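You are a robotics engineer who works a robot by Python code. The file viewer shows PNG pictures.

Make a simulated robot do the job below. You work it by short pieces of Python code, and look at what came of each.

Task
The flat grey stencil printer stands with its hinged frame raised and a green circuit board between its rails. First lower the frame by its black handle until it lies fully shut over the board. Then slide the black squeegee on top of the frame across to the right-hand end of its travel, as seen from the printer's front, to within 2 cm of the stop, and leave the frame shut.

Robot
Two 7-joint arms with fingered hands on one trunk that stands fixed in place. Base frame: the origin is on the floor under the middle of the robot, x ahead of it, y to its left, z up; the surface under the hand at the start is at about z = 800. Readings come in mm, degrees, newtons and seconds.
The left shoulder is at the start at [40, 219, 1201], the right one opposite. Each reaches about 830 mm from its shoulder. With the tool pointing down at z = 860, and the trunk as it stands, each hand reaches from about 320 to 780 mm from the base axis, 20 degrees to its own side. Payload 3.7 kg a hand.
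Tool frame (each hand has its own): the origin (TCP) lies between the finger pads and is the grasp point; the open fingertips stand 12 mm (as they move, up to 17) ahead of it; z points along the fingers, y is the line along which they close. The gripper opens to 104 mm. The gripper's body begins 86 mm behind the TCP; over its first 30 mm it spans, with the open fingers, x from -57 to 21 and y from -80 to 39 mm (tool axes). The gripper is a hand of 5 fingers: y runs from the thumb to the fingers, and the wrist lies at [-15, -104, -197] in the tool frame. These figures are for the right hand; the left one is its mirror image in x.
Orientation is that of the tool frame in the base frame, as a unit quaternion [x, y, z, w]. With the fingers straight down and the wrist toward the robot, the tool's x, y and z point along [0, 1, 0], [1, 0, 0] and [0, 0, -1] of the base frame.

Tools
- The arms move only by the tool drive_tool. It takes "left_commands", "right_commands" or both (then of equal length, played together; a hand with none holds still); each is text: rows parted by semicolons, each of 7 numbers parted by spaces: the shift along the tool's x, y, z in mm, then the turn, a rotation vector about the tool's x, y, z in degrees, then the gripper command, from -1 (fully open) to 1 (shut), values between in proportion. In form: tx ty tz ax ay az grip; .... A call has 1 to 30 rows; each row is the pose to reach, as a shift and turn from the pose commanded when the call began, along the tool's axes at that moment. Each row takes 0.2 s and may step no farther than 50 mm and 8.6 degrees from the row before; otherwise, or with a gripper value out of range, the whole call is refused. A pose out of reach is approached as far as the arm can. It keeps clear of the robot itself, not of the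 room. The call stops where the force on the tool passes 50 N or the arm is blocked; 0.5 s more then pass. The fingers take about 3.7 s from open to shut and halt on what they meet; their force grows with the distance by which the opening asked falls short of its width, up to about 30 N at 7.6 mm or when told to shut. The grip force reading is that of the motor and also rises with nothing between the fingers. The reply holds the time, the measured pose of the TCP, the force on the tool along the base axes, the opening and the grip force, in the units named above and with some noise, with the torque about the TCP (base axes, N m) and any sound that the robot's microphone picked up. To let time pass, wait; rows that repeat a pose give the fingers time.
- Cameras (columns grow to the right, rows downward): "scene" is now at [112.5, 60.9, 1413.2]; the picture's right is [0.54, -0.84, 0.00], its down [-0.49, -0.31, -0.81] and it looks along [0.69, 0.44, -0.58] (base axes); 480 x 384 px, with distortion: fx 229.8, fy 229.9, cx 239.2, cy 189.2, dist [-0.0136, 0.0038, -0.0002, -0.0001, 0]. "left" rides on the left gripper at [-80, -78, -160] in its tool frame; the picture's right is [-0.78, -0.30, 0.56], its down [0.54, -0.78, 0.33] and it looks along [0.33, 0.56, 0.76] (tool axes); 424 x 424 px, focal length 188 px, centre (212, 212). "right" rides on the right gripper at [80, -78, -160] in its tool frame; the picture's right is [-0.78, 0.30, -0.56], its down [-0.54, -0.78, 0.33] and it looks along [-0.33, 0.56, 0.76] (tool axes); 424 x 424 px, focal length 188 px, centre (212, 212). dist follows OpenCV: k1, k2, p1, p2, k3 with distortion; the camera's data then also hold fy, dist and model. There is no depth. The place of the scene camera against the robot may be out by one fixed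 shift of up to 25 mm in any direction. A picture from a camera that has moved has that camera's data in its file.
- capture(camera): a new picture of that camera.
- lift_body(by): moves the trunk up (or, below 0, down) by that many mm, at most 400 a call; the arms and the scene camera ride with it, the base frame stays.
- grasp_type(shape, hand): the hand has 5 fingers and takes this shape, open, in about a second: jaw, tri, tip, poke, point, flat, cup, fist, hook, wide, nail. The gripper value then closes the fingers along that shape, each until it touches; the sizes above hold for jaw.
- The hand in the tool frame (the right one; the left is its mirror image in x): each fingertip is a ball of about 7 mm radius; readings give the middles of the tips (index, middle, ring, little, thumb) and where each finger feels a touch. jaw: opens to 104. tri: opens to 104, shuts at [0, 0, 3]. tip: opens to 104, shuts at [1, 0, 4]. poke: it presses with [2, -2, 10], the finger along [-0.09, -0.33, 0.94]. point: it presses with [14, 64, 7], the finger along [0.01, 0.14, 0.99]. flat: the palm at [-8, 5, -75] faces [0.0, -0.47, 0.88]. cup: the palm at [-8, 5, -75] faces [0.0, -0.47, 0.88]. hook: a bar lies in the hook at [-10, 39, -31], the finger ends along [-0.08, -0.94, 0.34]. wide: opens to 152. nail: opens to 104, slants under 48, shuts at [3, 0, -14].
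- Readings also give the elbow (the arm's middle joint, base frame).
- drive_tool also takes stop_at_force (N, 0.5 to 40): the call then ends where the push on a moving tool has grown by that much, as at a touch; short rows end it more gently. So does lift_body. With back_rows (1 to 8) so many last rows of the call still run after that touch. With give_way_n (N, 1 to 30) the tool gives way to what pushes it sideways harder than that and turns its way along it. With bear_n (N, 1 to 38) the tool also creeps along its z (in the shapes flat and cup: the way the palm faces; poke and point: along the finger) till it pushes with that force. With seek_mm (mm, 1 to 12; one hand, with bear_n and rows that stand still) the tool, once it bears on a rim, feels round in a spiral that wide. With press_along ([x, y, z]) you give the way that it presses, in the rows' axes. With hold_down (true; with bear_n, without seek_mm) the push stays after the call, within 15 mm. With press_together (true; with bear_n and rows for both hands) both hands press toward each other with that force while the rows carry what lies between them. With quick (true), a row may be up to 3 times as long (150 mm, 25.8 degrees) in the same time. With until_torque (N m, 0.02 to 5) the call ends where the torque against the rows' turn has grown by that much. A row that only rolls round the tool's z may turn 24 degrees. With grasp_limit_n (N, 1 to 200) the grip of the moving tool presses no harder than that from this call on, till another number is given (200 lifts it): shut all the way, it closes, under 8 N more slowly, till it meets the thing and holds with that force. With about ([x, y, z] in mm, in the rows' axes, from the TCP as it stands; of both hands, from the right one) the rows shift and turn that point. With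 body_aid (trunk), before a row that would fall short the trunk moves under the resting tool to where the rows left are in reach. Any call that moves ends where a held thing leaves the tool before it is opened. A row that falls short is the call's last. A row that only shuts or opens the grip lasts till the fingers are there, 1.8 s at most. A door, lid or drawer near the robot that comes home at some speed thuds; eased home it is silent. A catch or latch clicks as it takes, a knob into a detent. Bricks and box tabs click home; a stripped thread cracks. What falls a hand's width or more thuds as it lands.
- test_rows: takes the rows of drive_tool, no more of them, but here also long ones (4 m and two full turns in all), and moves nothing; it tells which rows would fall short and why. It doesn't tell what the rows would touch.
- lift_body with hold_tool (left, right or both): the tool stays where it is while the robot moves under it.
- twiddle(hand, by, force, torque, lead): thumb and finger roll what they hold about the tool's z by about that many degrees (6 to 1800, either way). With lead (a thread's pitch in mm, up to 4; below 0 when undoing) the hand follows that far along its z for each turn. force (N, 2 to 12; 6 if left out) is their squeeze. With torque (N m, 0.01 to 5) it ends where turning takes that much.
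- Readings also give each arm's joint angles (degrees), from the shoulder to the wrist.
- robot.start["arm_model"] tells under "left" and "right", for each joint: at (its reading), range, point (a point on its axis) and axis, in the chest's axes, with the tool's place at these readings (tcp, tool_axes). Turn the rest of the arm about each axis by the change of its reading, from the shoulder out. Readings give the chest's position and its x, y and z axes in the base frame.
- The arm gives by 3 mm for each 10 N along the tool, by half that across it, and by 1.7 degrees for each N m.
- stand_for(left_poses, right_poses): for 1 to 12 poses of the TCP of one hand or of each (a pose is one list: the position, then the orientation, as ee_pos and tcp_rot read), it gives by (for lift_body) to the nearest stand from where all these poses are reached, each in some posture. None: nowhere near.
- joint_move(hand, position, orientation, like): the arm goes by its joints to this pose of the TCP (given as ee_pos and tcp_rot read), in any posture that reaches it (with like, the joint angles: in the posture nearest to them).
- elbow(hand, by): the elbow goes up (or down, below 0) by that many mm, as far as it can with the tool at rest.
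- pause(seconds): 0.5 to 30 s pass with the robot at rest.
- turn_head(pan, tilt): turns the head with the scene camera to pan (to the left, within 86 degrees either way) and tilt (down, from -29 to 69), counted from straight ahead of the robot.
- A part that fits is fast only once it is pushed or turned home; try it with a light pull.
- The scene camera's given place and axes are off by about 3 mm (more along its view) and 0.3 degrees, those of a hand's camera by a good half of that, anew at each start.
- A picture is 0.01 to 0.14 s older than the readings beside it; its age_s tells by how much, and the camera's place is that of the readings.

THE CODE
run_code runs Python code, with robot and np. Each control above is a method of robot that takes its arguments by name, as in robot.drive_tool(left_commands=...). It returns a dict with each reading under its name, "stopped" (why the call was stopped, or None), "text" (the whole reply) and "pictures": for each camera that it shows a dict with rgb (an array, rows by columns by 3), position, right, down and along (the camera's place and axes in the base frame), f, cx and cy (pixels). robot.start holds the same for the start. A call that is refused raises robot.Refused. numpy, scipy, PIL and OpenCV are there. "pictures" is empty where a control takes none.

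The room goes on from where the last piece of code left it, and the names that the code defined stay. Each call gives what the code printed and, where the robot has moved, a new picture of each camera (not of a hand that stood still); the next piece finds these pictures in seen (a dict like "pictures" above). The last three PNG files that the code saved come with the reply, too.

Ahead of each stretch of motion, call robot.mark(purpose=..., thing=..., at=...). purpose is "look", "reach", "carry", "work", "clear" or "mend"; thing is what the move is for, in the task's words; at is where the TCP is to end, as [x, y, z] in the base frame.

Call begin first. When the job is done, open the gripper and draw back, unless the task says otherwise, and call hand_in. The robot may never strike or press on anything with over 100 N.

Request:
begin()

```text
The code runs in /workdir/runs/start0.
clock: 0.0
left_ee_pos: [321.5, 398.7, 1395.9]
left_tcp_rot: [0.707, 0.708, 0.0, 0.001]
left_ft_force: [-0.1, 0.1, 0.1]
left_ft_torque: [0.01, -0.01, 0.01]
left_finger_gap: 103.5
left_finger_force: 0.1
left_shape: jaw
left_fingertips: [[-5.3, 57.5, 2.9], [10.8, 58.8, 3.8], [28.8, 60.3, 0.1], [43.0, 56.4, -18.8], [0.7, -59.2, 1.3]]
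left_joint angles: [15.2, 127.6, 28.4, 86.5, 124.3, -93.3, 14.0]
left_elbow: [5.9, 462.7, 1397.8]
right_ee_pos: [419.0, 80.6, 1284.4]
right_tcp_rot: [0.707, 0.707, -0.001, 0.0]
right_ft_force: [0.1, 0.9, -0.2]
right_ft_torque: [0.02, 0.0, 0.0]
right_finger_gap: 103.8
right_finger_force: 0.2
right_shape: jaw
right_fingertips: [[5.8, 58.0, 2.8], [-11.4, 59.3, 4.3], [-28.0, 58.8, 0.1], [-42.4, 56.1, -19.9], [0.7, -59.2, 2.2]]
right_joint angles: [132.0, 3.8, -84.9, 82.9, 94.4, -95.9, 79.6]
right_elbow: [272.4, -220.4, 1412.9]
trunk travel left (down, up): [-437.0, 34.0]
chest position: [1.7, 2.1, 1200.3]
chest axes: [[1.0, 0.0004, -0.0011], [-0.0004, 1.0, -0.0021], [0.0011, 0.0021, 1.0]]
head pan, tilt: [32.5, 35.6]
at 0 s; pictures: scene, right, left
```

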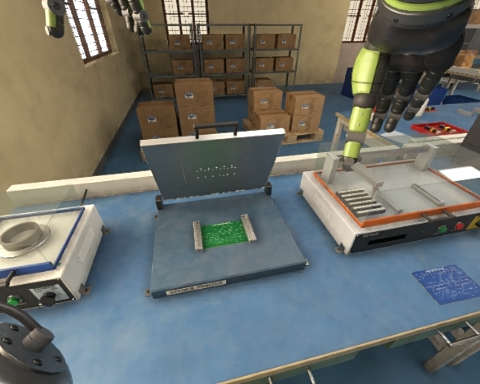

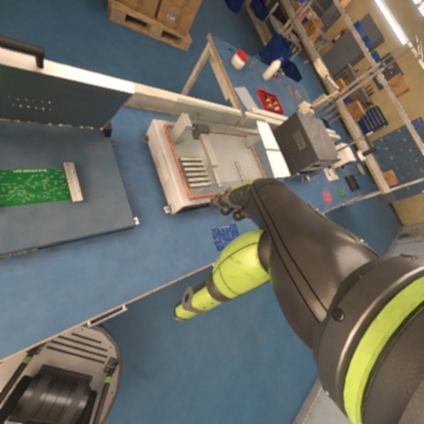

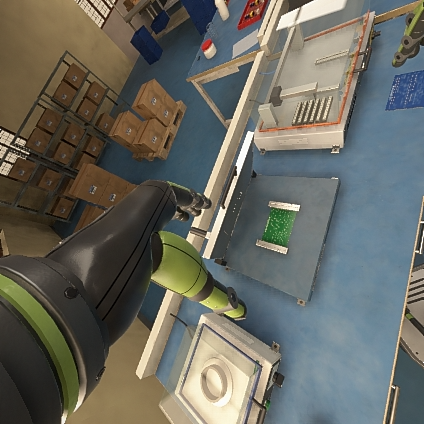

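```python
import cv2, os
from PIL import Image
print(robot.start.keys())
P=robot.start['pictures']
for k,v in P.items():
    print(k,{a:(b if a!='rgb' else b.shape) for a,b in v.items()})
    Image.fromarray(v['rgb']).resize((v['rgb'].shape[1]*3,v['rgb'].shape[0]*3),Image.LANCZOS).save(f's_{k}.png')
print(robot.start['arm_model'])
print(os.listdir('.'))
```

```text
dict_keys(['stopped', 'text', 'clock', 'left_ee_pos', 'left_tcp_rot', 'left_ft_force', 'left_ft_torque', 'left_finger_gap', 'left_finger_force', 'left_shape', 'left_fingertips', 'left_joint angles', 'left_elbow', 'right_ee_pos', 'right_tcp_rot', 'right_ft_force', 'right_ft_torque', 'right_finger_gap', 'right_finger_force', 'right_shape', 'right_fingertips', 'right_joint angles', 'right_elbow', 'trunk travel left (down, up)', 'chest position', 'chest axes', 'head pan, tilt', 'pictures', 'arm_model'])
scene {'position': array([ 112.5,   60.9, 1413.2]), 'right': array([ 0.5371, -0.8435,  0.0012]), 'down': array([-0.4923, -0.3146, -0.8116]), 'along': array([ 0.685 ,  0.4353, -0.5842]), 'f': 229.8, 'cx': 239.2, 'cy': 189.2, 'fy': 229.9, 'dist': array([-0.0136,  0.0038, -0.0002, -0.0001,  0.    ]), 'model': 'radial', 'age_s': 0.096, 'rgb': (384, 480, 3)}
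right {'position': array([ 342.1,  160.8, 1445.3]), 'right': array([ 0.2967, -0.7754,  0.5574]), 'down': array([-0.7769, -0.5354, -0.3314]), 'along': array([ 0.5553, -0.3347, -0.7613]), 'f': 187.8, 'cx': 212.0, 'cy': 212.0, 'age_s': 0.075, 'rgb': (424, 424, 3)}
left {'position': array([ 245.1,  320.1, 1557.3]), 'right': array([-0.2964, -0.7773, -0.5549]), 'down': array([-0.7784,  0.5332, -0.3313]), 'along': array([ 0.5534,  0.3339, -0.7631]), 'f': 187.8, 'cx': 212.0, 'cy': 212.0, 'age_s': 0.088, 'rgb': (424, 424, 3)}
{'left': {'at': [15.2, 127.58, 28.41, 86.47, 124.31, -93.33, 13.97], 'range': [[-66.0, 170.0], [-23.0, 147.0], [-147.0, 147.0], [2.0, 144.0], [-164.0, 164.0], [-115.0, 115.0], [-172.0, 172.0]], 'point': [[38.7, 148.1, 0.9], [38.7, 216.6, 1.1], [23.5, 291.9, 57.2], [2.8, 461.8, 200.1], [67.8, 455.3, 270.2], [214.8, 407.1, 395.6], [247.9, 407.2, 351.7]], 'axis': [[0.0, -1.0, -0.0021], [0.9647, -0.0005, 0.2632], [0.1605, -0.7913, -0.59], [0.6425, 0.5375, -0.5461], [-0.738, 0.2422, -0.6299], [-0.1917, -0.9702, -0.1484], [-0.603, -0.0028, 0.7977]], 'slides': [False, False, False, False, False, False, False], 'tcp': [319.5, 392.7, 198.5], 'tool_axes': [[-0.0009, 1.0, 0.0029], [1.0, 0.0009, 0.0015], [0.0015, 0.0029, -1.0]]}, 'right': {'at': [132.04, 3.76, -84.95, 82.87, 94.36, -95.89, 79.59], 'range': [[-66.0, 170.0], [-23.0, 147.0], [-147.0, 147.0], [2.0, 144.0], [-164.0, 164.0], [-115.0, 115.0], [-172.0, 172.0]], 'point': [[38.7, -153.1, 0.3], [38.7, -221.6, 0.2], [109.2, -228.0, 63.8], [273.4, -223.0, 214.5], [295.8, -135.2, 245.7], [312.0, 59.5, 284.2], [345.1, 59.6, 240.3]], 'axis': [[0.0, -1.0, -0.0021], [0.6704, 0.0015, -0.742], [0.7404, -0.067, 0.6688], [-0.6721, -0.0894, 0.7351], [0.0815, 0.9777, 0.1934], [0.7849, -0.1826, 0.5921], [0.6026, 0.0028, -0.798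]], 'slides': [False, False, False, False, False, False, False], 'tcp': [416.6, 75.1, 87.1], 'tool_axes': [[-0.0001, 1.0, 0.0034], [1.0, 0.0001, 0.001], [0.001, 0.0034, -1.0]]}}
['now.json', '.link', 's_left.png', '.new', '.mark', '.shown', 's_scene.png', 'printed.txt', 'pics', 's_right.png']
at 0 s; pictures: s_scene.png, s_right.png, s_left.png
```

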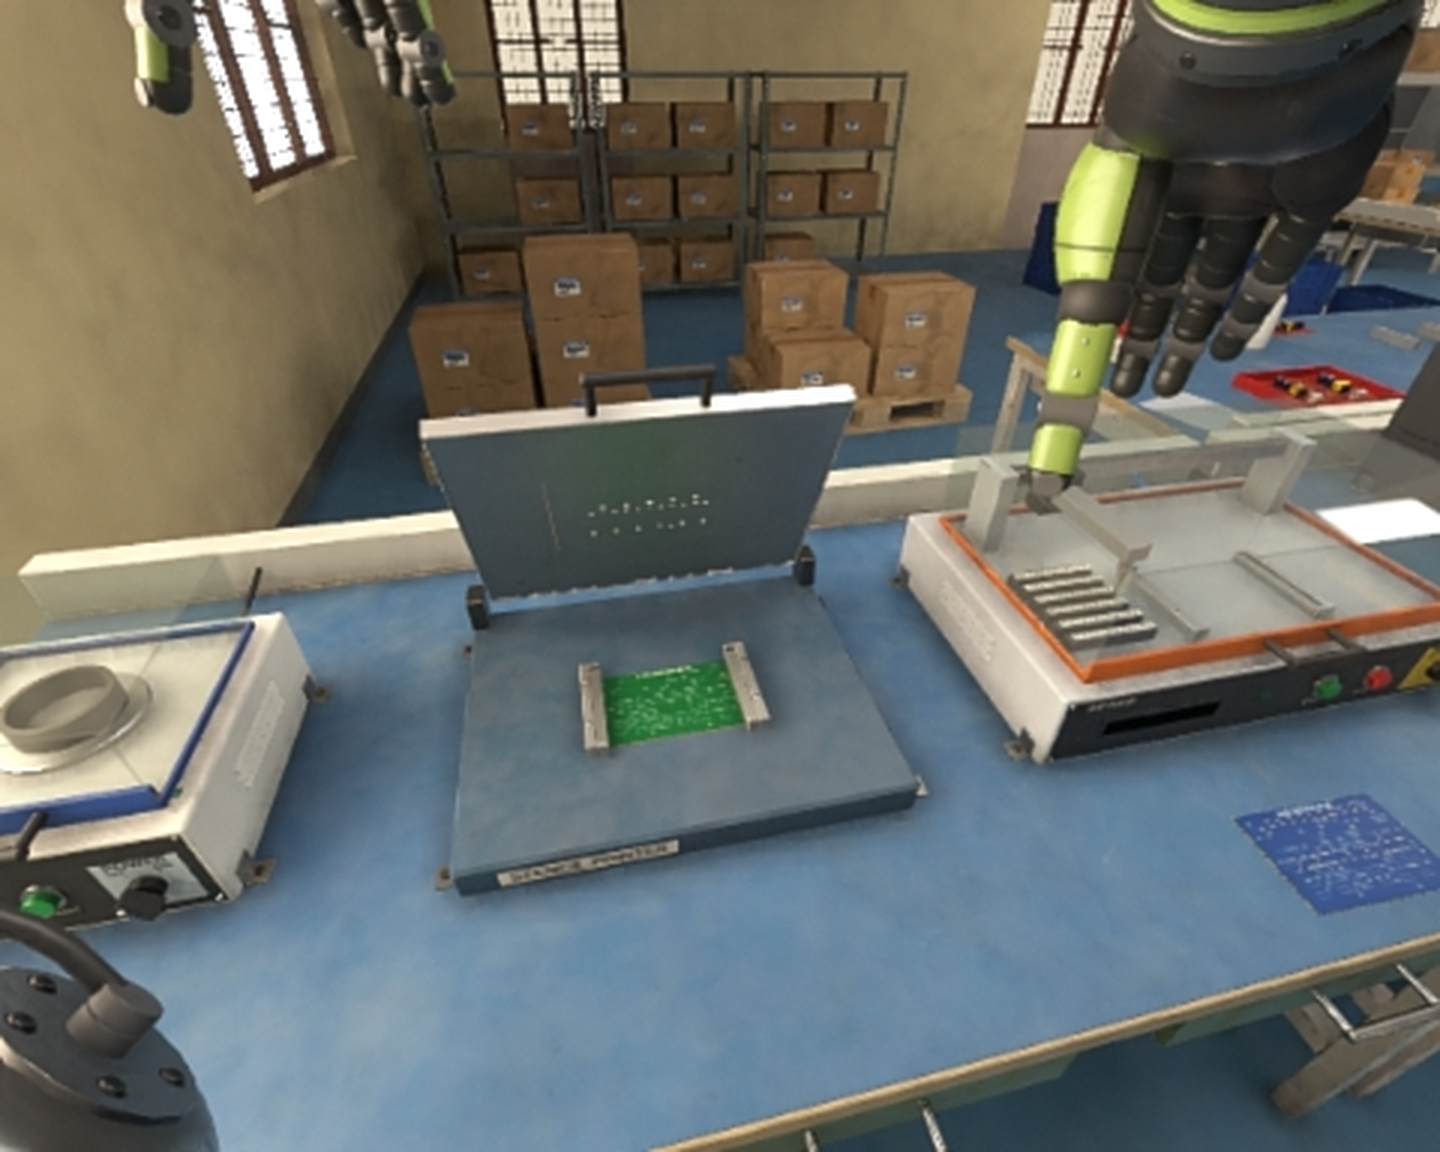

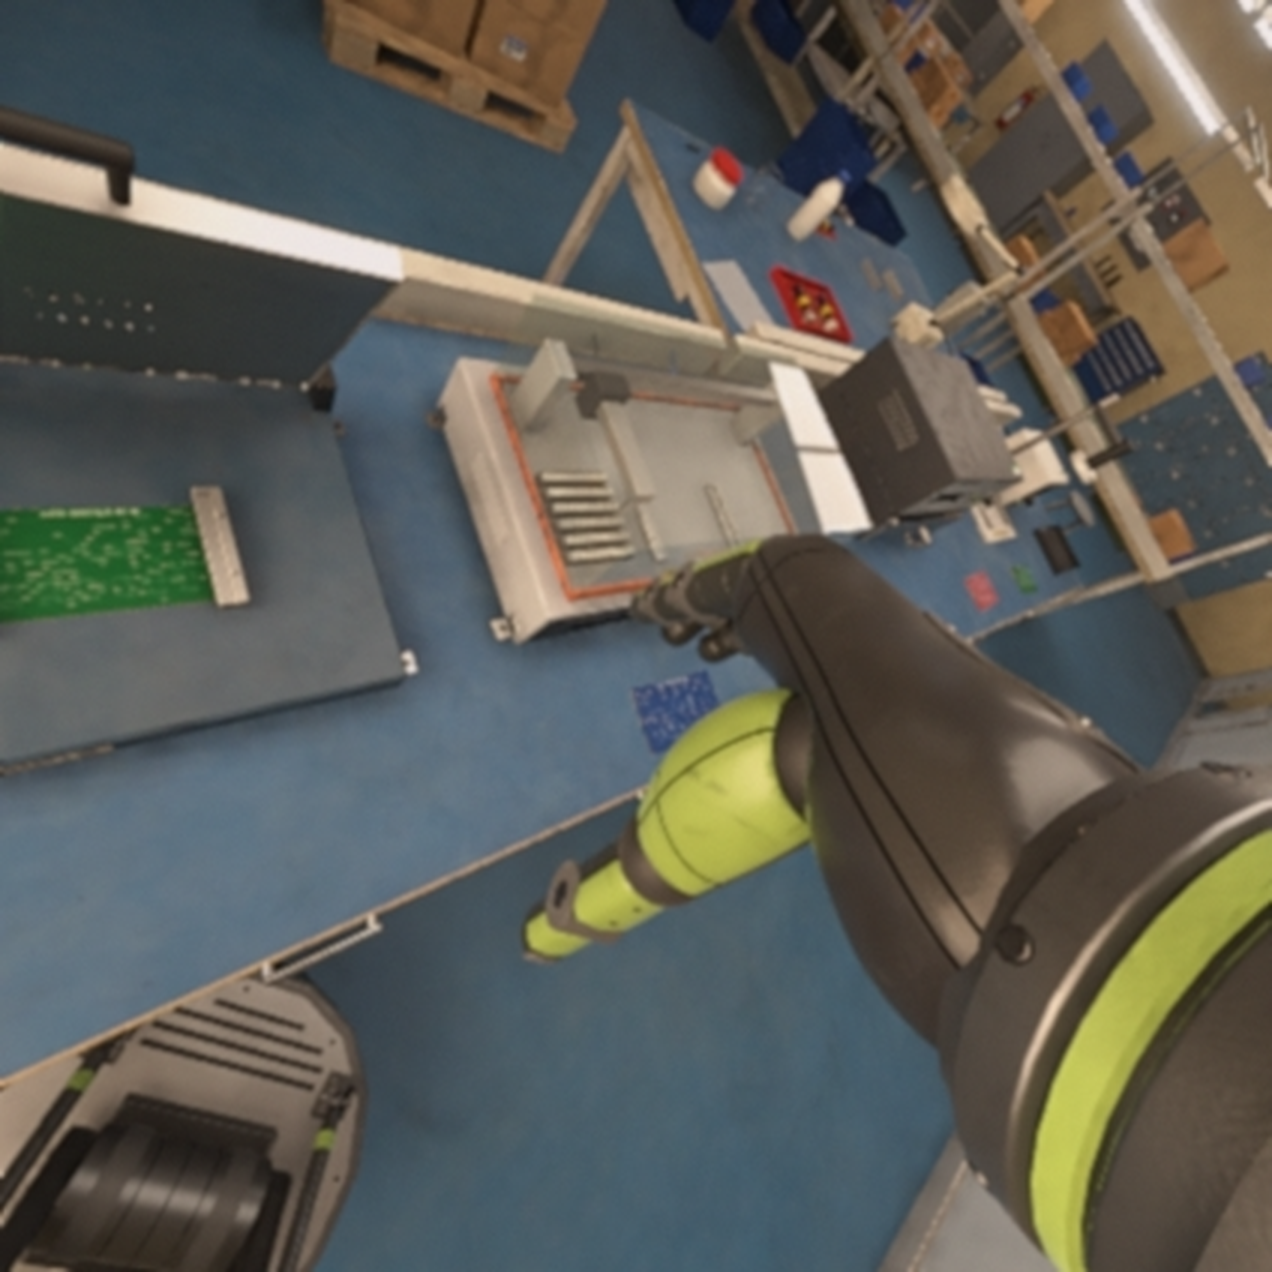

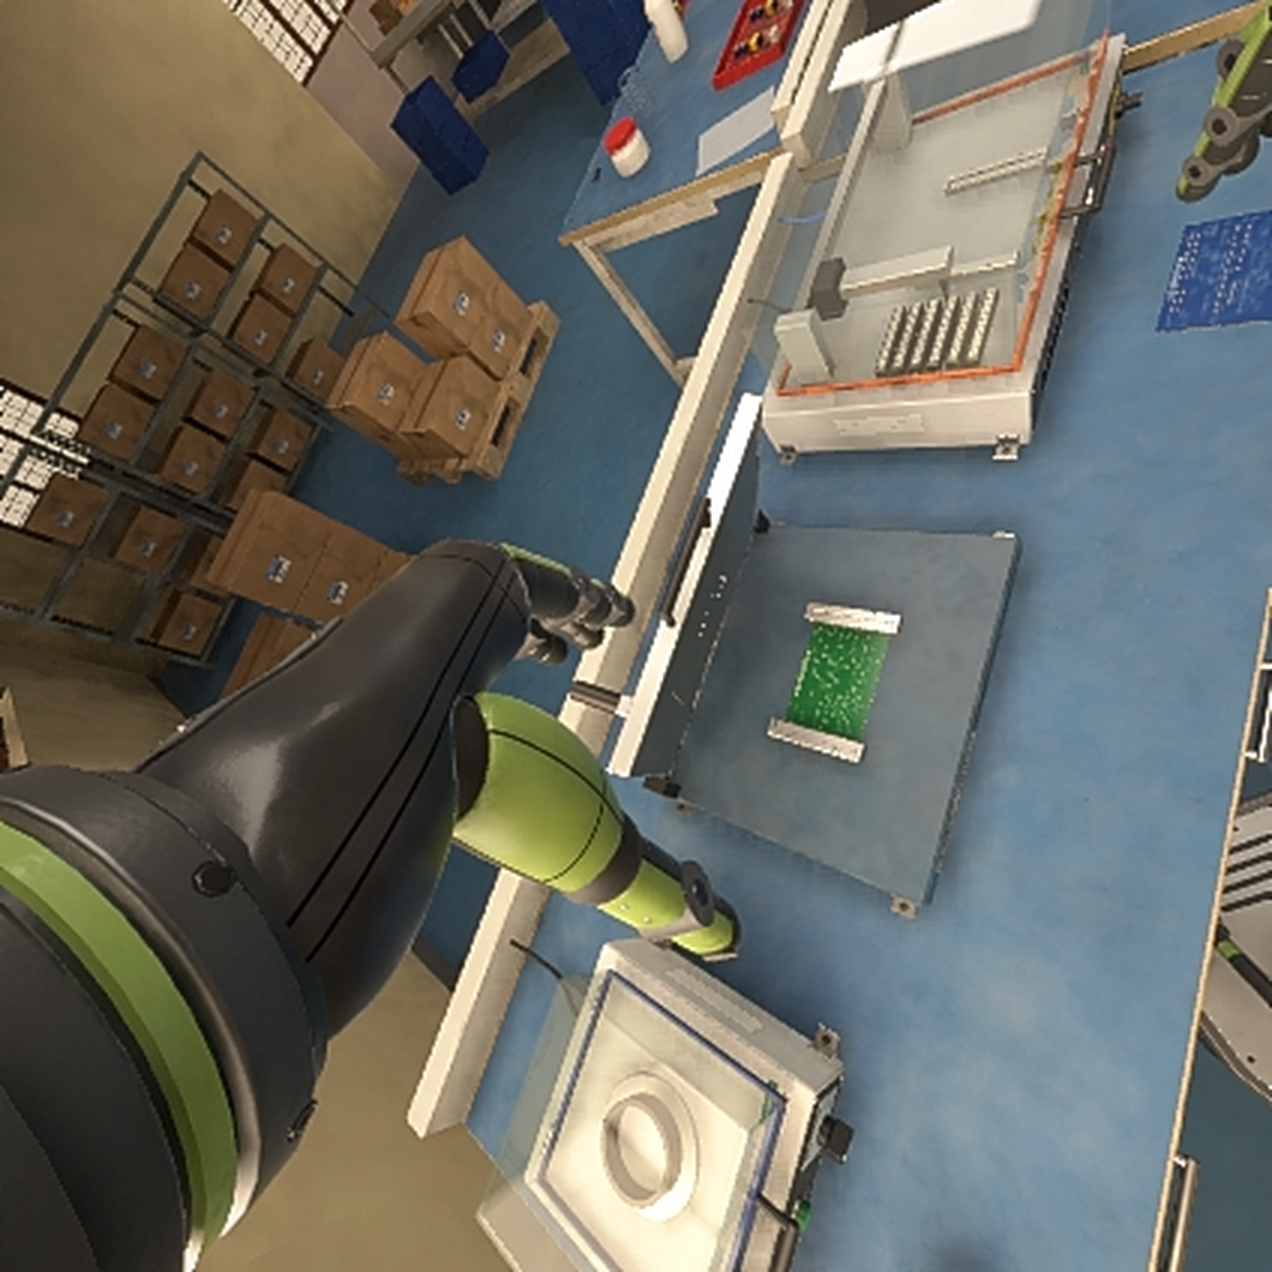

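```python
from scipy.spatial.transform import Rotation as Rot
from scipy.optimize import least_squares
def crop(p,box,name,s=8,pts=None):
    x0,y0,x1,y1=box
    im=p['rgb'][y0:y1,x0:x1]
    im=cv2.resize(im,None,fx=s,fy=s,interpolation=cv2.INTER_CUBIC)
    im=np.ascontiguousarray(im)
    for x in range((x0//10+1)*10,x1,10):
        X=int((x-x0+.5)*s); cv2.line(im,(X,0),(X,8),(255,255,0),1); cv2.putText(im,str(x),(X-12,20),0,0.4,(255,255,0),1)
    for y in range((y0//10+1)*10,y1,10):
        Y=int((y-y0+.5)*s); cv2.line(im,(0,Y),(8,Y),(255,255,0),1); cv2.putText(im,str(y),(10,Y+4),0,0.4,(255,255,0),1)
    if pts is not None:
        for u,v in pts:
            cv2.circle(im,(int((u-x0+.5)*s),int((v-y0+.5)*s)),3,(255,0,0),-1)
    Image.fromarray(im).save(name)
def ray(p,u,v):
    if 'dist' in p:
        K=np.array([[p['f'],0,p['cx']],[0,p.get('fy',p['f']),p['cy']],[0,0,1]])
        x,y=cv2.undistortPoints(np.array([[[u,v]]],float),K,np.array(p['dist']))[0,0]
    else:
        x=(u-p['cx'])/p['f']; y=(v-p['cy'])/p['f']
    d=x*p['right']+y*p['down']+p['along']
    return np.array(p['position']),d/np.linalg.norm(d)
def proj(p,X):
    d=np.array(X,float)-p['position']
    x,y,z=d@p['right'],d@p['down'],d@p['along']
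    x/=z;y/=z
    if 'dist' in p:
        k1,k2,p1,p2,k3=p['dist']; r2=x*x+y*y; k=1+k1*r2+k2*r2*r2
        x,y=x*k+2*p1*x*y+p2*(r2+2*x*x), y*k+p1*(r2+2*y*y)+2*p2*x*y
    return np.array([p['cx']+p['f']*x,p['cy']+p.get('fy',p['f'])*y])
def tri(*obs):
    A=np.zeros((3,3));b=np.zeros(3)
    for p,u,v in obs:
        o,d=ray(p,u,v);M=np.eye(3)-np.outer(d,d);A+=M;b+=M@o
    X=np.linalg.solve(A,b)
    return X.round(1),[ (proj(p,X)-[u,v]).round(1).tolist() for p,u,v in obs]
def onz(p,u,v,z):
    o,d=ray(p,u,v); return (o+d*(z-o[2])/d[2]).round(1)
P0=dict(P)
crop(P['scene'],(130,110,320,305),'a.png',6)
crop(P['left'],(180,120,350,315),'b.png',6)
crop(P['right'],(0,25,160,270),'c.png',5)
```

```text
at 0 s; pictures: a.png, b.png, c.png
```

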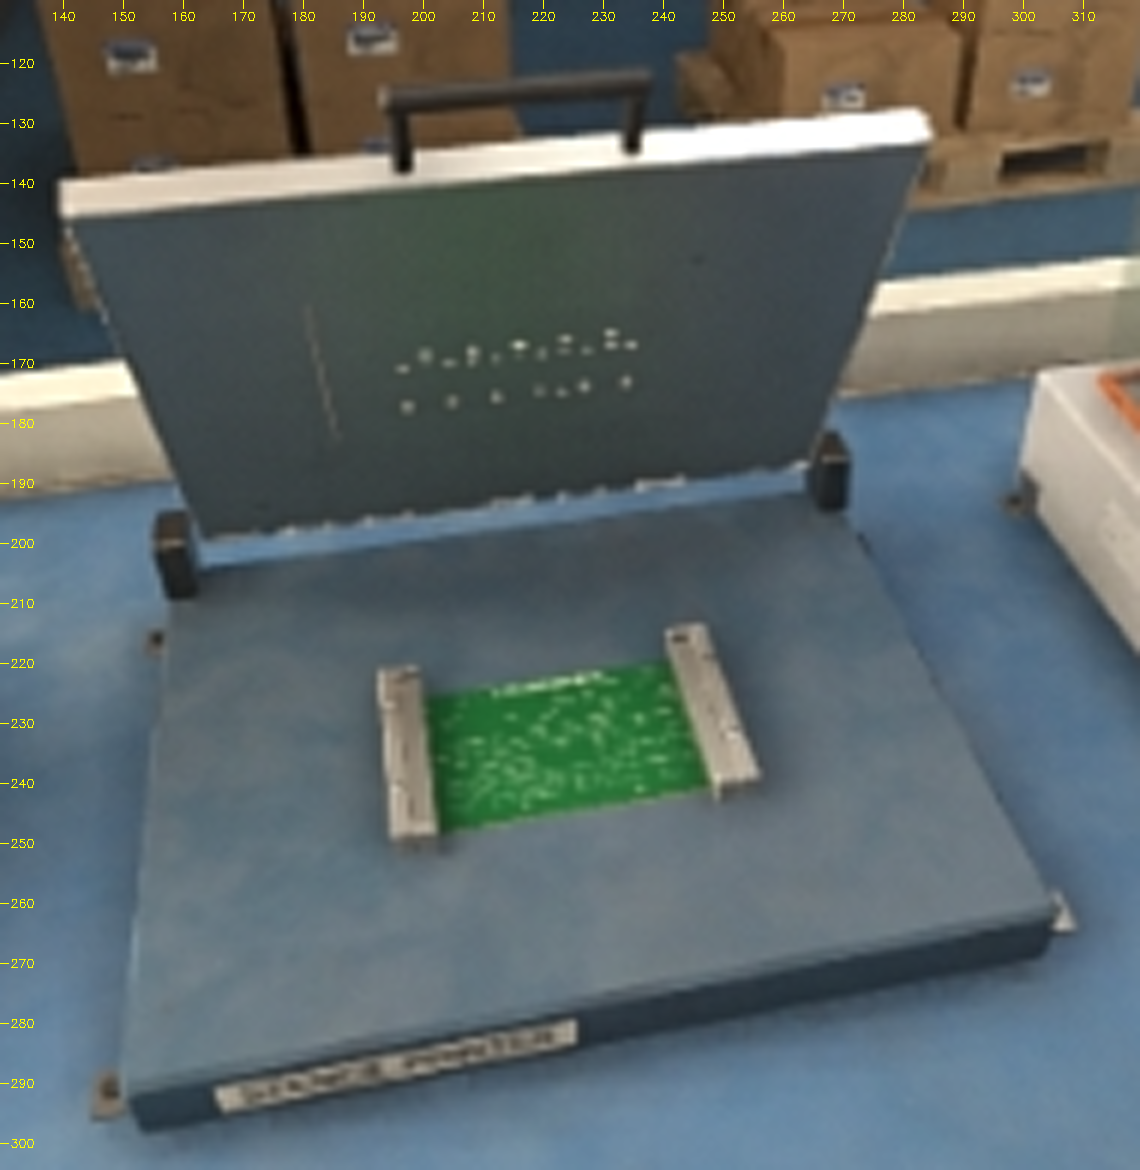

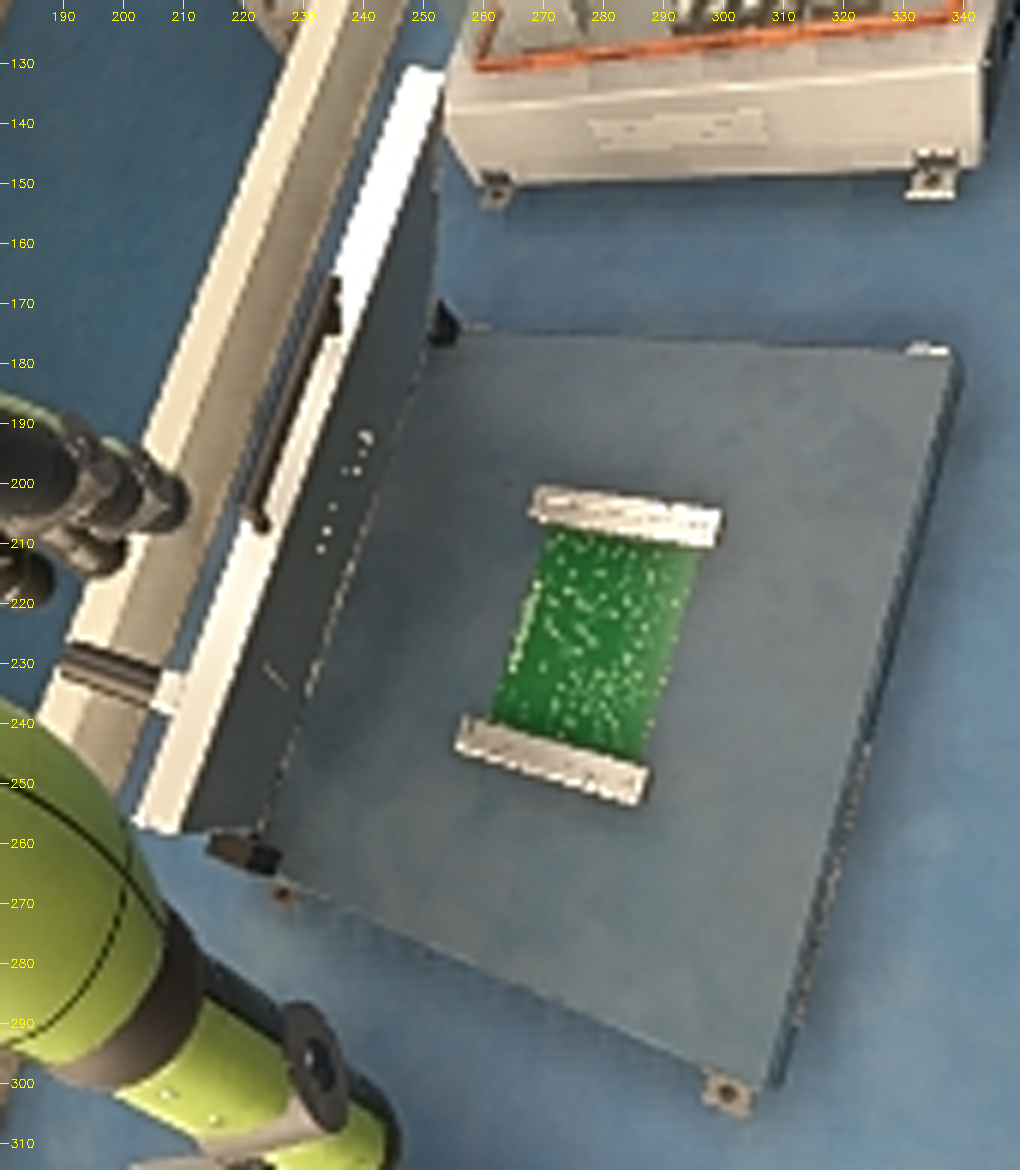

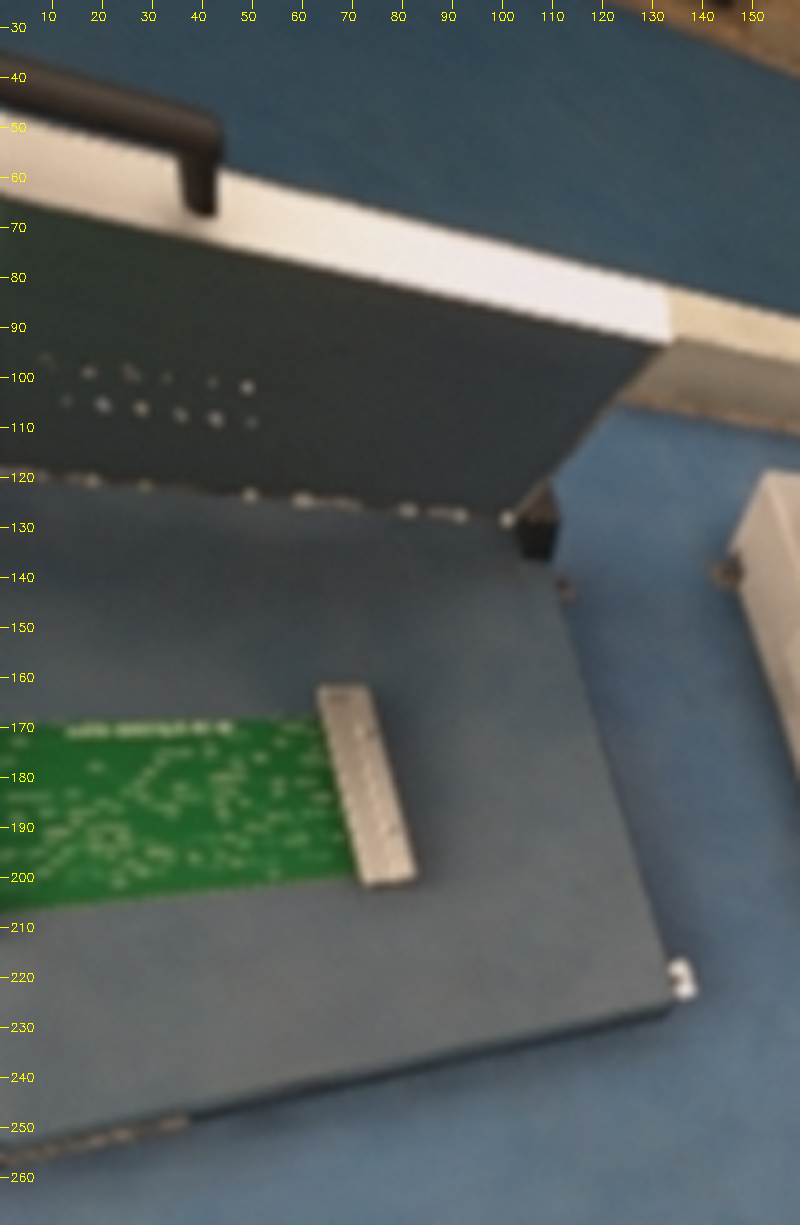

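```python
S=lambda X,Y:(130+X/6-.5,110+Y/6-.5)
L=lambda X,Y:(180+X/6-.5,120+Y/6-.5)
R=lambda X,Y:(X/5-.5,25+Y/5-.5)
pts={
'fr_R_low':dict(scene=S(932,137),left=L(445,73),right=R(672,342)),
'fr_R_up':dict(scene=S(920,108),left=L(411,66),right=R(667,288)),
'fr_L_low':dict(scene=S(62,218),left=L(180,833)),
'fr_L_up':dict(scene=S(60,181),left=L(135,825)),
'rR_bl':dict(scene=S(665,626),left=L(529,519),right=R(317,687)),
'rR_br':dict(scene=S(706,622),left=L(537,486),right=R(367,685)),
'rR_fr':dict(scene=S(760,777),left=L(723,510),right=R(416,877)),
'rR_fl':dict(scene=S(716,782),left=L(716,547),right=R(362,884)),
'rL_bl':dict(scene=S(378,669),left=L(454,749)),
'rL_br':dict(scene=S(419,665),left=L(463,715)),
'rL_fr':dict(scene=S(437,833),left=L(649,768)),
'rL_fl':dict(scene=S(390,838),left=L(640,805)),
'b_fr':dict(scene=S(1052,912),left=L(952,354),right=R(672,1005)),
'b_fl':dict(scene=S(128,1097),left=L(768,1090)),
'bolt_fl':dict(scene=S(109,1089),left=L(729,1093)),
'bolt_bl':dict(scene=S(156,639),left=L(283,893)),
'bolt_m_bl':dict(scene=S(1016,500),left=L(497,193),right=R(728,573)),
'h_R':dict(scene=S(652,84),left=L(334,279),right=R(220,135)),
'h_L':dict(scene=S(385,101),left=L(250,517)),
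'post_R':dict(scene=S(632,149),left=L(332,328),right=R(201,208)),
'post_L':dict(scene=S(403,167),left=L(261,524)),
}
def shifted(p,s):
    q=dict(p); q['position']=np.array(p['position'])+s; return q
def res(s):
    C=dict(P0); C['scene']=shifted(P0['scene'],s); r=[]
    for n,o in pts.items():
        A=np.zeros((3,3));b=np.zeros(3)
        for c,(u,v) in o.items():
            oo,d=ray(C[c],u,v);M=np.eye(3)-np.outer(d,d);A+=M;b+=M@oo
        X=np.linalg.solve(A,b)
        for c,(u,v) in o.items(): r+=list(proj(C[c],X)-[u,v])
    return np.array(r+list(s/40))
sol=least_squares(res,np.zeros(3)); print(sol.x, np.std(sol.fun), np.std(res(np.zeros(3))))
for s in (np.zeros(3),sol.x):
    C=dict(P0); C['scene']=shifted(P0['scene'],s)
    for n,o in pts.items(): print(n,*tri(*[(C[c],u,v) for c,(u,v) in o.items()]))
    print()
st=robot.start
def tips(st,h):
    Rm=Rot.from_quat(st[h+'_tcp_rot']).as_matrix(); return np.array(st[h+'_ee_pos'])+np.array(st[h+'_fingertips'])@Rm.T
crop(P0['scene'],(330,80,440,180),'a.png',8,[proj(C['scene'],t) for t in tips(st,'right')])
crop(P0['scene'],(30,0,170,60),'b.png',8,[proj(C['scene'],t) for t in tips(st,'left')])
```

```text
[  1.74226316   6.21741256 -19.22162497] 0.2913403889062792 1.2506296333733349
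fr_R_low [ 675.4  279.4 1169.7] [[-2.3, 2.2], [1.3, -2.0], [0.5, -3.1]]
fr_R_up [ 685.5  290.2 1178. ] [[-2.1, 2.1], [1.0, -2.2], [0.2, -2.6]]
fr_L_low [ 412.9  537.  1174.8] [[-0.4, 0.1], [0.0, -0.4]]
fr_L_up [ 423.4  550.5 1183.2] [[-1.0, 0.3], [0.1, -1.0]]
rR_bl [612.8 379.5 876.8] [[-1.3, 1.0], [0.6, -1.4], [-0.5, -1.1]]
rR_br [632.  364.5 873.2] [[-1.6, 0.9], [0.6, -1.2], [0.2, -0.9]]
rR_fr [550.4 281.4 868.8] [[-1.4, 0.7], [0.6, -0.8], [0.3, -0.8]]
rR_fl [530.7 296.8 874. ] [[-1.5, 0.7], [0.6, -1.0], [0.3, -0.7]]
rL_bl [500.2 495.9 876.7] [[-0.9, 0.4], [0.0, -0.8]]
rL_br [518.5 482.  872.4] [[-0.8, 0.4], [0.0, -0.8]]
rL_fr [435.6 399.  866.8] [[-0.6, 0.3], [-0.0, -0.6]]
rL_fl [417.9 413.5 871.7] [[-0.6, 0.3], [-0.0, -0.5]]
b_fr [569.1 129.4 846.4] [[-2.1, 0.4], [1.3, -0.3], [1.3, -1.2]]
b_fl [265.6 433.9 841.4] [[-0.3, 0.2], [-0.0, -0.3]]
bolt_fl [270.3 457.3 820.5] [[0.2, -0.1], [-0.0, 0.2]]
bolt_bl [483.8 668.5 828.7] [[0.0, -0.0], [-0.0, 0.0]]
bolt_m_bl [908.4 273.  823.8] [[-1.7, 1.0], [0.6, -1.2], [0.4, -0.7]]
h_R [ 578.8  365.4 1207.3] [[-1.6, 2.2], [1.0, -2.1], [-1.6, -4.5]]
h_L [ 499.1  440.5 1213.5] [[-1.8, 0.8], [0.1, -2.0]]
post_R [ 587.2  381.2 1172.1] [[-1.5, 2.2], [1.4, -1.7], [-1.7, -5.4]]
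post_L [ 517.7  450.7 1177.3] [[-1.2, 0.6], [0.1, -1.3]]

fr_R_low [ 689.1  283.9 1153. ] [[0.2, 0.1], [0.2, 0.3], [0.0, -0.7]]
fr_R_up [ 699.7  295.1 1161.5] [[0.3, -0.1], [-0.1, 0.2], [-0.3, -0.0]]
fr_L_low [ 421.6  551.  1151.4] [[0.3, -0.1], [-0.0, 0.3]]
fr_L_up [ 433.1  566.  1159.4] [[-0.3, 0.1], [0.0, -0.3]]
rR_bl [620.4 385.  857.2] [[-0.3, 0.2], [0.1, -0.3], [-0.2, -0.3]]
rR_br [640.  369.7 853.5] [[-0.4, 0.1], [0.1, -0.1], [0.3, -0.1]]
rR_fr [554.6 284.1 852.8] [[0.1, -0.1], [0.2, 0.3], [0.2, -0.3]]
rR_fl [534.6 299.7 858.2] [[-0.2, -0.0], [0.1, 0.1], [0.2, -0.2]]
rL_bl [505.8 502.7 855.5] [[-0.2, 0.1], [-0.0, -0.2]]
rL_br [524.3 488.4 851.5] [[-0.0, 0.0], [-0.0, -0.0]]
rL_fr [437.8 402.2 850.8] [[0.2, -0.1], [-0.0, 0.2]]
rL_fl [420.1 416.8 855.4] [[0.1, -0.1], [-0.0, 0.1]]
b_fr [571.8 130.2 833.6] [[0.2, -0.3], [0.7, 1.0], [0.6, -0.8]]
b_fl [265.8 436.  828.3] [[-0.3, 0.1], [-0.0, -0.2]]
bolt_fl [270.7 459.9 806.6] [[0.2, -0.1], [-0.0, 0.2]]
bolt_bl [491.3 681.8 802.2] [[0.4, -0.1], [-0.0, 0.3]]
bolt_m_bl [924.4 276.8 801.6] [[-0.0, 0.1], [0.0, -0.0], [-0.0, -0.1]]
h_R [ 589.8  372.8 1191.1] [[-0.0, -0.2], [-0.0, 0.2], [0.6, 0.4]]
h_L [ 510.1  450.  1192.6] [[-0.2, 0.1], [-0.0, -0.2]]
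post_R [ 598.3  389.  1154.9] [[-0.1, 0.2], [0.4, 0.4], [0.3, -1.3]]
post_L [ 528.7  460.2 1156. ] [[0.3, -0.2], [-0.0, 0.3]]
at 0 s; pictures: a.png, b.png
```

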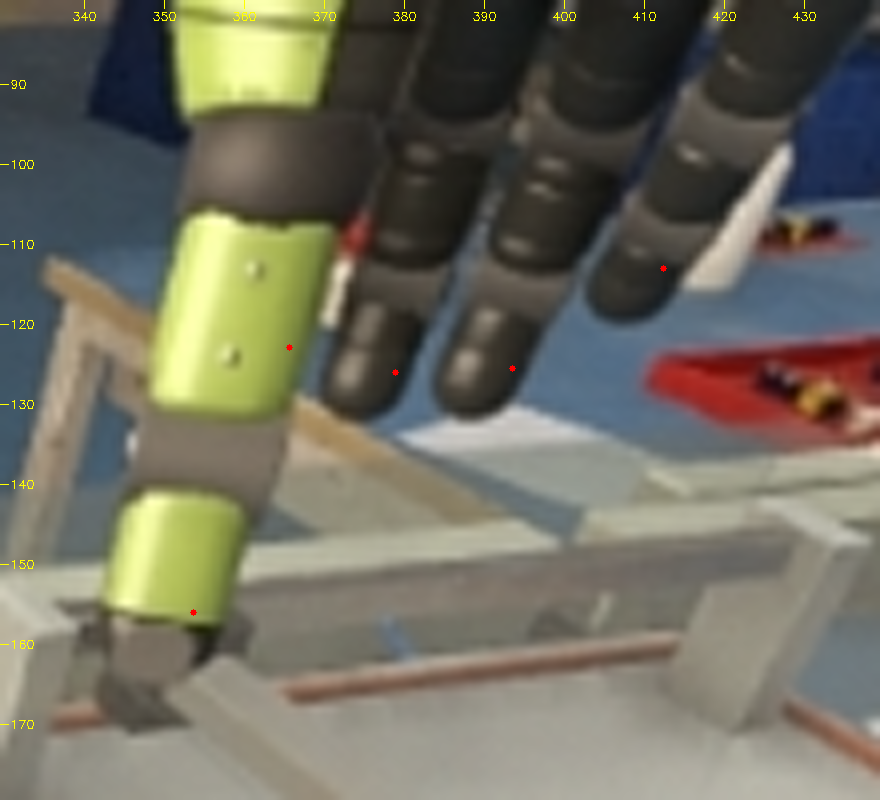

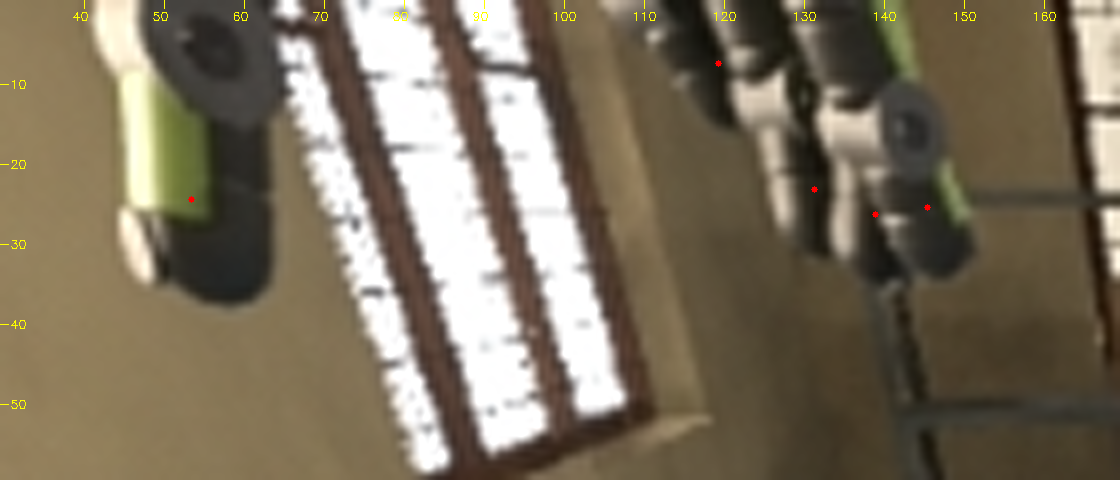

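```python
tr=tips(st,'right'); tl=tips(st,'left')
fing=[(tr[1],(374.5,126.5)),(tr[2],(388.5,126.5)),(tr[3],(408,114.5)),(tl[4],(57,30)),(tl[0],(146.5,29.5)),(tl[1],(139,30.5)),(tl[2],(130.5,27))]
def adj(p,x):
    q=dict(p); Rm=Rot.from_rotvec(np.radians(x[3:6])).as_matrix()
    q['position']=np.array(p['position'])+x[:3]
    for k in('right','down','along'): q[k]=Rm@p[k]
    return q
def cams(x): return dict(scene=adj(P0['scene'],x[:6]),left=adj(P0['left'],x[6:12]),right=adj(P0['right'],x[12:]))
def res(x):
    C=cams(x); r=[]
    for n,o in pts.items():
        A=np.zeros((3,3));b=np.zeros(3)
        for c,(u,v) in o.items():
            oo,d=ray(C[c],u,v);M=np.eye(3)-np.outer(d,d);A+=M;b+=M@oo
        X=np.linalg.solve(A,b)
        for c,(u,v) in o.items(): r+=list((proj(C[c],X)-[u,v])/.4)
    for X,uv in fing: r+=list((proj(C['scene'],X)-uv)/1.5)
    return np.array(r+list(x/np.array([15]*3+[.3]*3+([2]*3+[.25]*3)*2)))
sol=least_squares(res,np.zeros(18)); print(sol.x.round(2), np.std(sol.fun))
XC=sol.x; C=cams(XC); G={}
for n,o in pts.items():
    G[n],e=tri(*[(C[c],u,v) for c,(u,v) in o.items()]); print(n,G[n],e)
d=(G['b_fr']-G['b_fl'])+(G['fr_R_low']-G['fr_L_low'])+(G['fr_R_up']-G['fr_L_up']); d[2]=0
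U=d/np.linalg.norm(d); V=np.array([-U[1],U[0],0]); Z=np.array([0,0,1.])
print(U,V,np.degrees(np.arctan2(V[1],V[0])))
B=np.array([U,V,Z])
for n in G: print(n,(B@G[n]).round(1))
def avg(cam,n=6):
    ps=[robot.capture(camera=cam)['pictures'][cam] for i in range(n)]
    q=dict(ps[0]); q['rgb']=np.mean([p['rgb'] for p in ps],0).round().astype(np.uint8)
    for k in('position','right','down','along'): q[k]=np.mean([p[k] for p in ps],0)
    return q
A0={c:avg(c) for c in('scene','left','right')}
crop(A0['left'],(180,200,250,280),'a.png',14)
crop(A0['scene'],(145,175,285,215),'b.png',10)
crop(A0['scene'],(185,115,250,145),'c.png',16)
```

```text
[-1.140e+00  2.130e+00 -1.527e+01  8.000e-02  7.000e-02 -1.000e-02
 -1.480e+00 -1.390e+00  2.000e+00  1.000e-01  4.000e-02 -2.100e-01
  1.020e+00 -8.300e-01  1.510e+00 -8.000e-02 -0.000e+00  1.000e-02] 0.5813159416611712
fr_R_low [ 687.5  281.5 1155.6] [[-0.1, 0.1], [0.1, -0.0], [0.1, -0.2]]
fr_R_up [ 697.9  292.6 1164.3] [[0.0, -0.1], [-0.2, -0.1], [-0.2, 0.5]]
fr_L_low [ 420.   549.2 1154.6] [[0.4, -0.1], [-0.0, 0.3]]
fr_L_up [ 431.5  564.  1162.8] [[-0.2, 0.1], [0.0, -0.2]]
rR_bl [621.  383.9 856.7] [[-0.2, 0.3], [-0.1, -0.5], [-0.5, 0.0]]
rR_br [640.7 368.5 853.1] [[-0.4, 0.1], [-0.1, -0.3], [0.1, 0.2]]
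rR_fr [555.4 282.9 851.1] [[0.1, -0.0], [-0.1, 0.0], [-0.0, 0.1]]
rR_fl [535.3 298.6 856.4] [[-0.2, 0.0], [-0.1, -0.2], [-0.0, 0.2]]
rL_bl [504.9 502.  856.3] [[-0.2, 0.1], [-0.0, -0.1]]
rL_br [523.3 487.6 852.2] [[-0.0, 0.0], [-0.0, -0.0]]
rL_fr [436.8 401.5 850.6] [[0.1, -0.1], [-0.0, 0.1]]
rL_fl [419.  416.3 855.2] [[0.1, -0.0], [-0.0, 0.1]]
b_fr [573.  127.8 830.7] [[0.0, -0.3], [0.3, 0.7], [0.5, -0.4]]
b_fl [264.1 436.6 826.6] [[-0.2, 0.1], [-0.0, -0.2]]
bolt_fl [269.1 460.6 804.8] [[0.3, -0.1], [0.0, 0.3]]
bolt_bl [490.5 681.8 803.2] [[0.5, -0.2], [-0.0, 0.5]]
bolt_m_bl [923.9 274.5 802.8] [[-0.1, 0.0], [-0.1, -0.2], [-0.1, 0.2]]
h_R [ 588.7  370.5 1193.7] [[-0.1, -0.1], [-0.1, -0.1], [0.2, 0.6]]
h_L [ 508.3  447.7 1195.8] [[-0.3, 0.1], [-0.0, -0.3]]
post_R [ 597.4  386.8 1157.3] [[-0.1, 0.3], [0.3, 0.0], [-0.1, -1.1]]
post_L [ 526.9  458.  1159.1] [[0.2, -0.1], [-0.0, 0.2]]
[ 0.70497058 -0.70923654  0.        ] [0.70923654 0.70497058 0.        ] 44.82716768839798
fr_R_low [ 285.   686.  1155.6]
fr_R_up [ 284.5  701.3 1164.3]
fr_L_low [ -93.4  685.  1154.6]
fr_L_up [ -95.8  703.6 1162.8]
rR_bl [165.5 711.1 856.7]
rR_br [190.3 714.2 853.1]
rR_fr [190.9 593.3 851.1]
rR_fl [165.6 590.2 856.4]
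rL_bl [-1.000e-01  7.120e+02  8.563e+02]
rL_br [ 23.1 714.9 852.2]
rL_fr [ 23.2 592.8 850.6]
rL_fl [1.000e-01 5.906e+02 8.552e+02]
b_fr [313.3 496.5 830.7]
b_fl [-123.5  495.1  826.6]
bolt_fl [-137.   515.6  804.8]
bolt_bl [-137.8  828.5  803.2]
bolt_m_bl [456.6 848.8 802.8]
h_R [ 152.2  678.7 1193.7]
h_L [  40.8  676.1 1195.8]
post_R [ 146.8  696.4 1157.3]
post_L [  46.6  696.6 1159.1]
at 0 s; pictures: a.png, b.png, c.png
```

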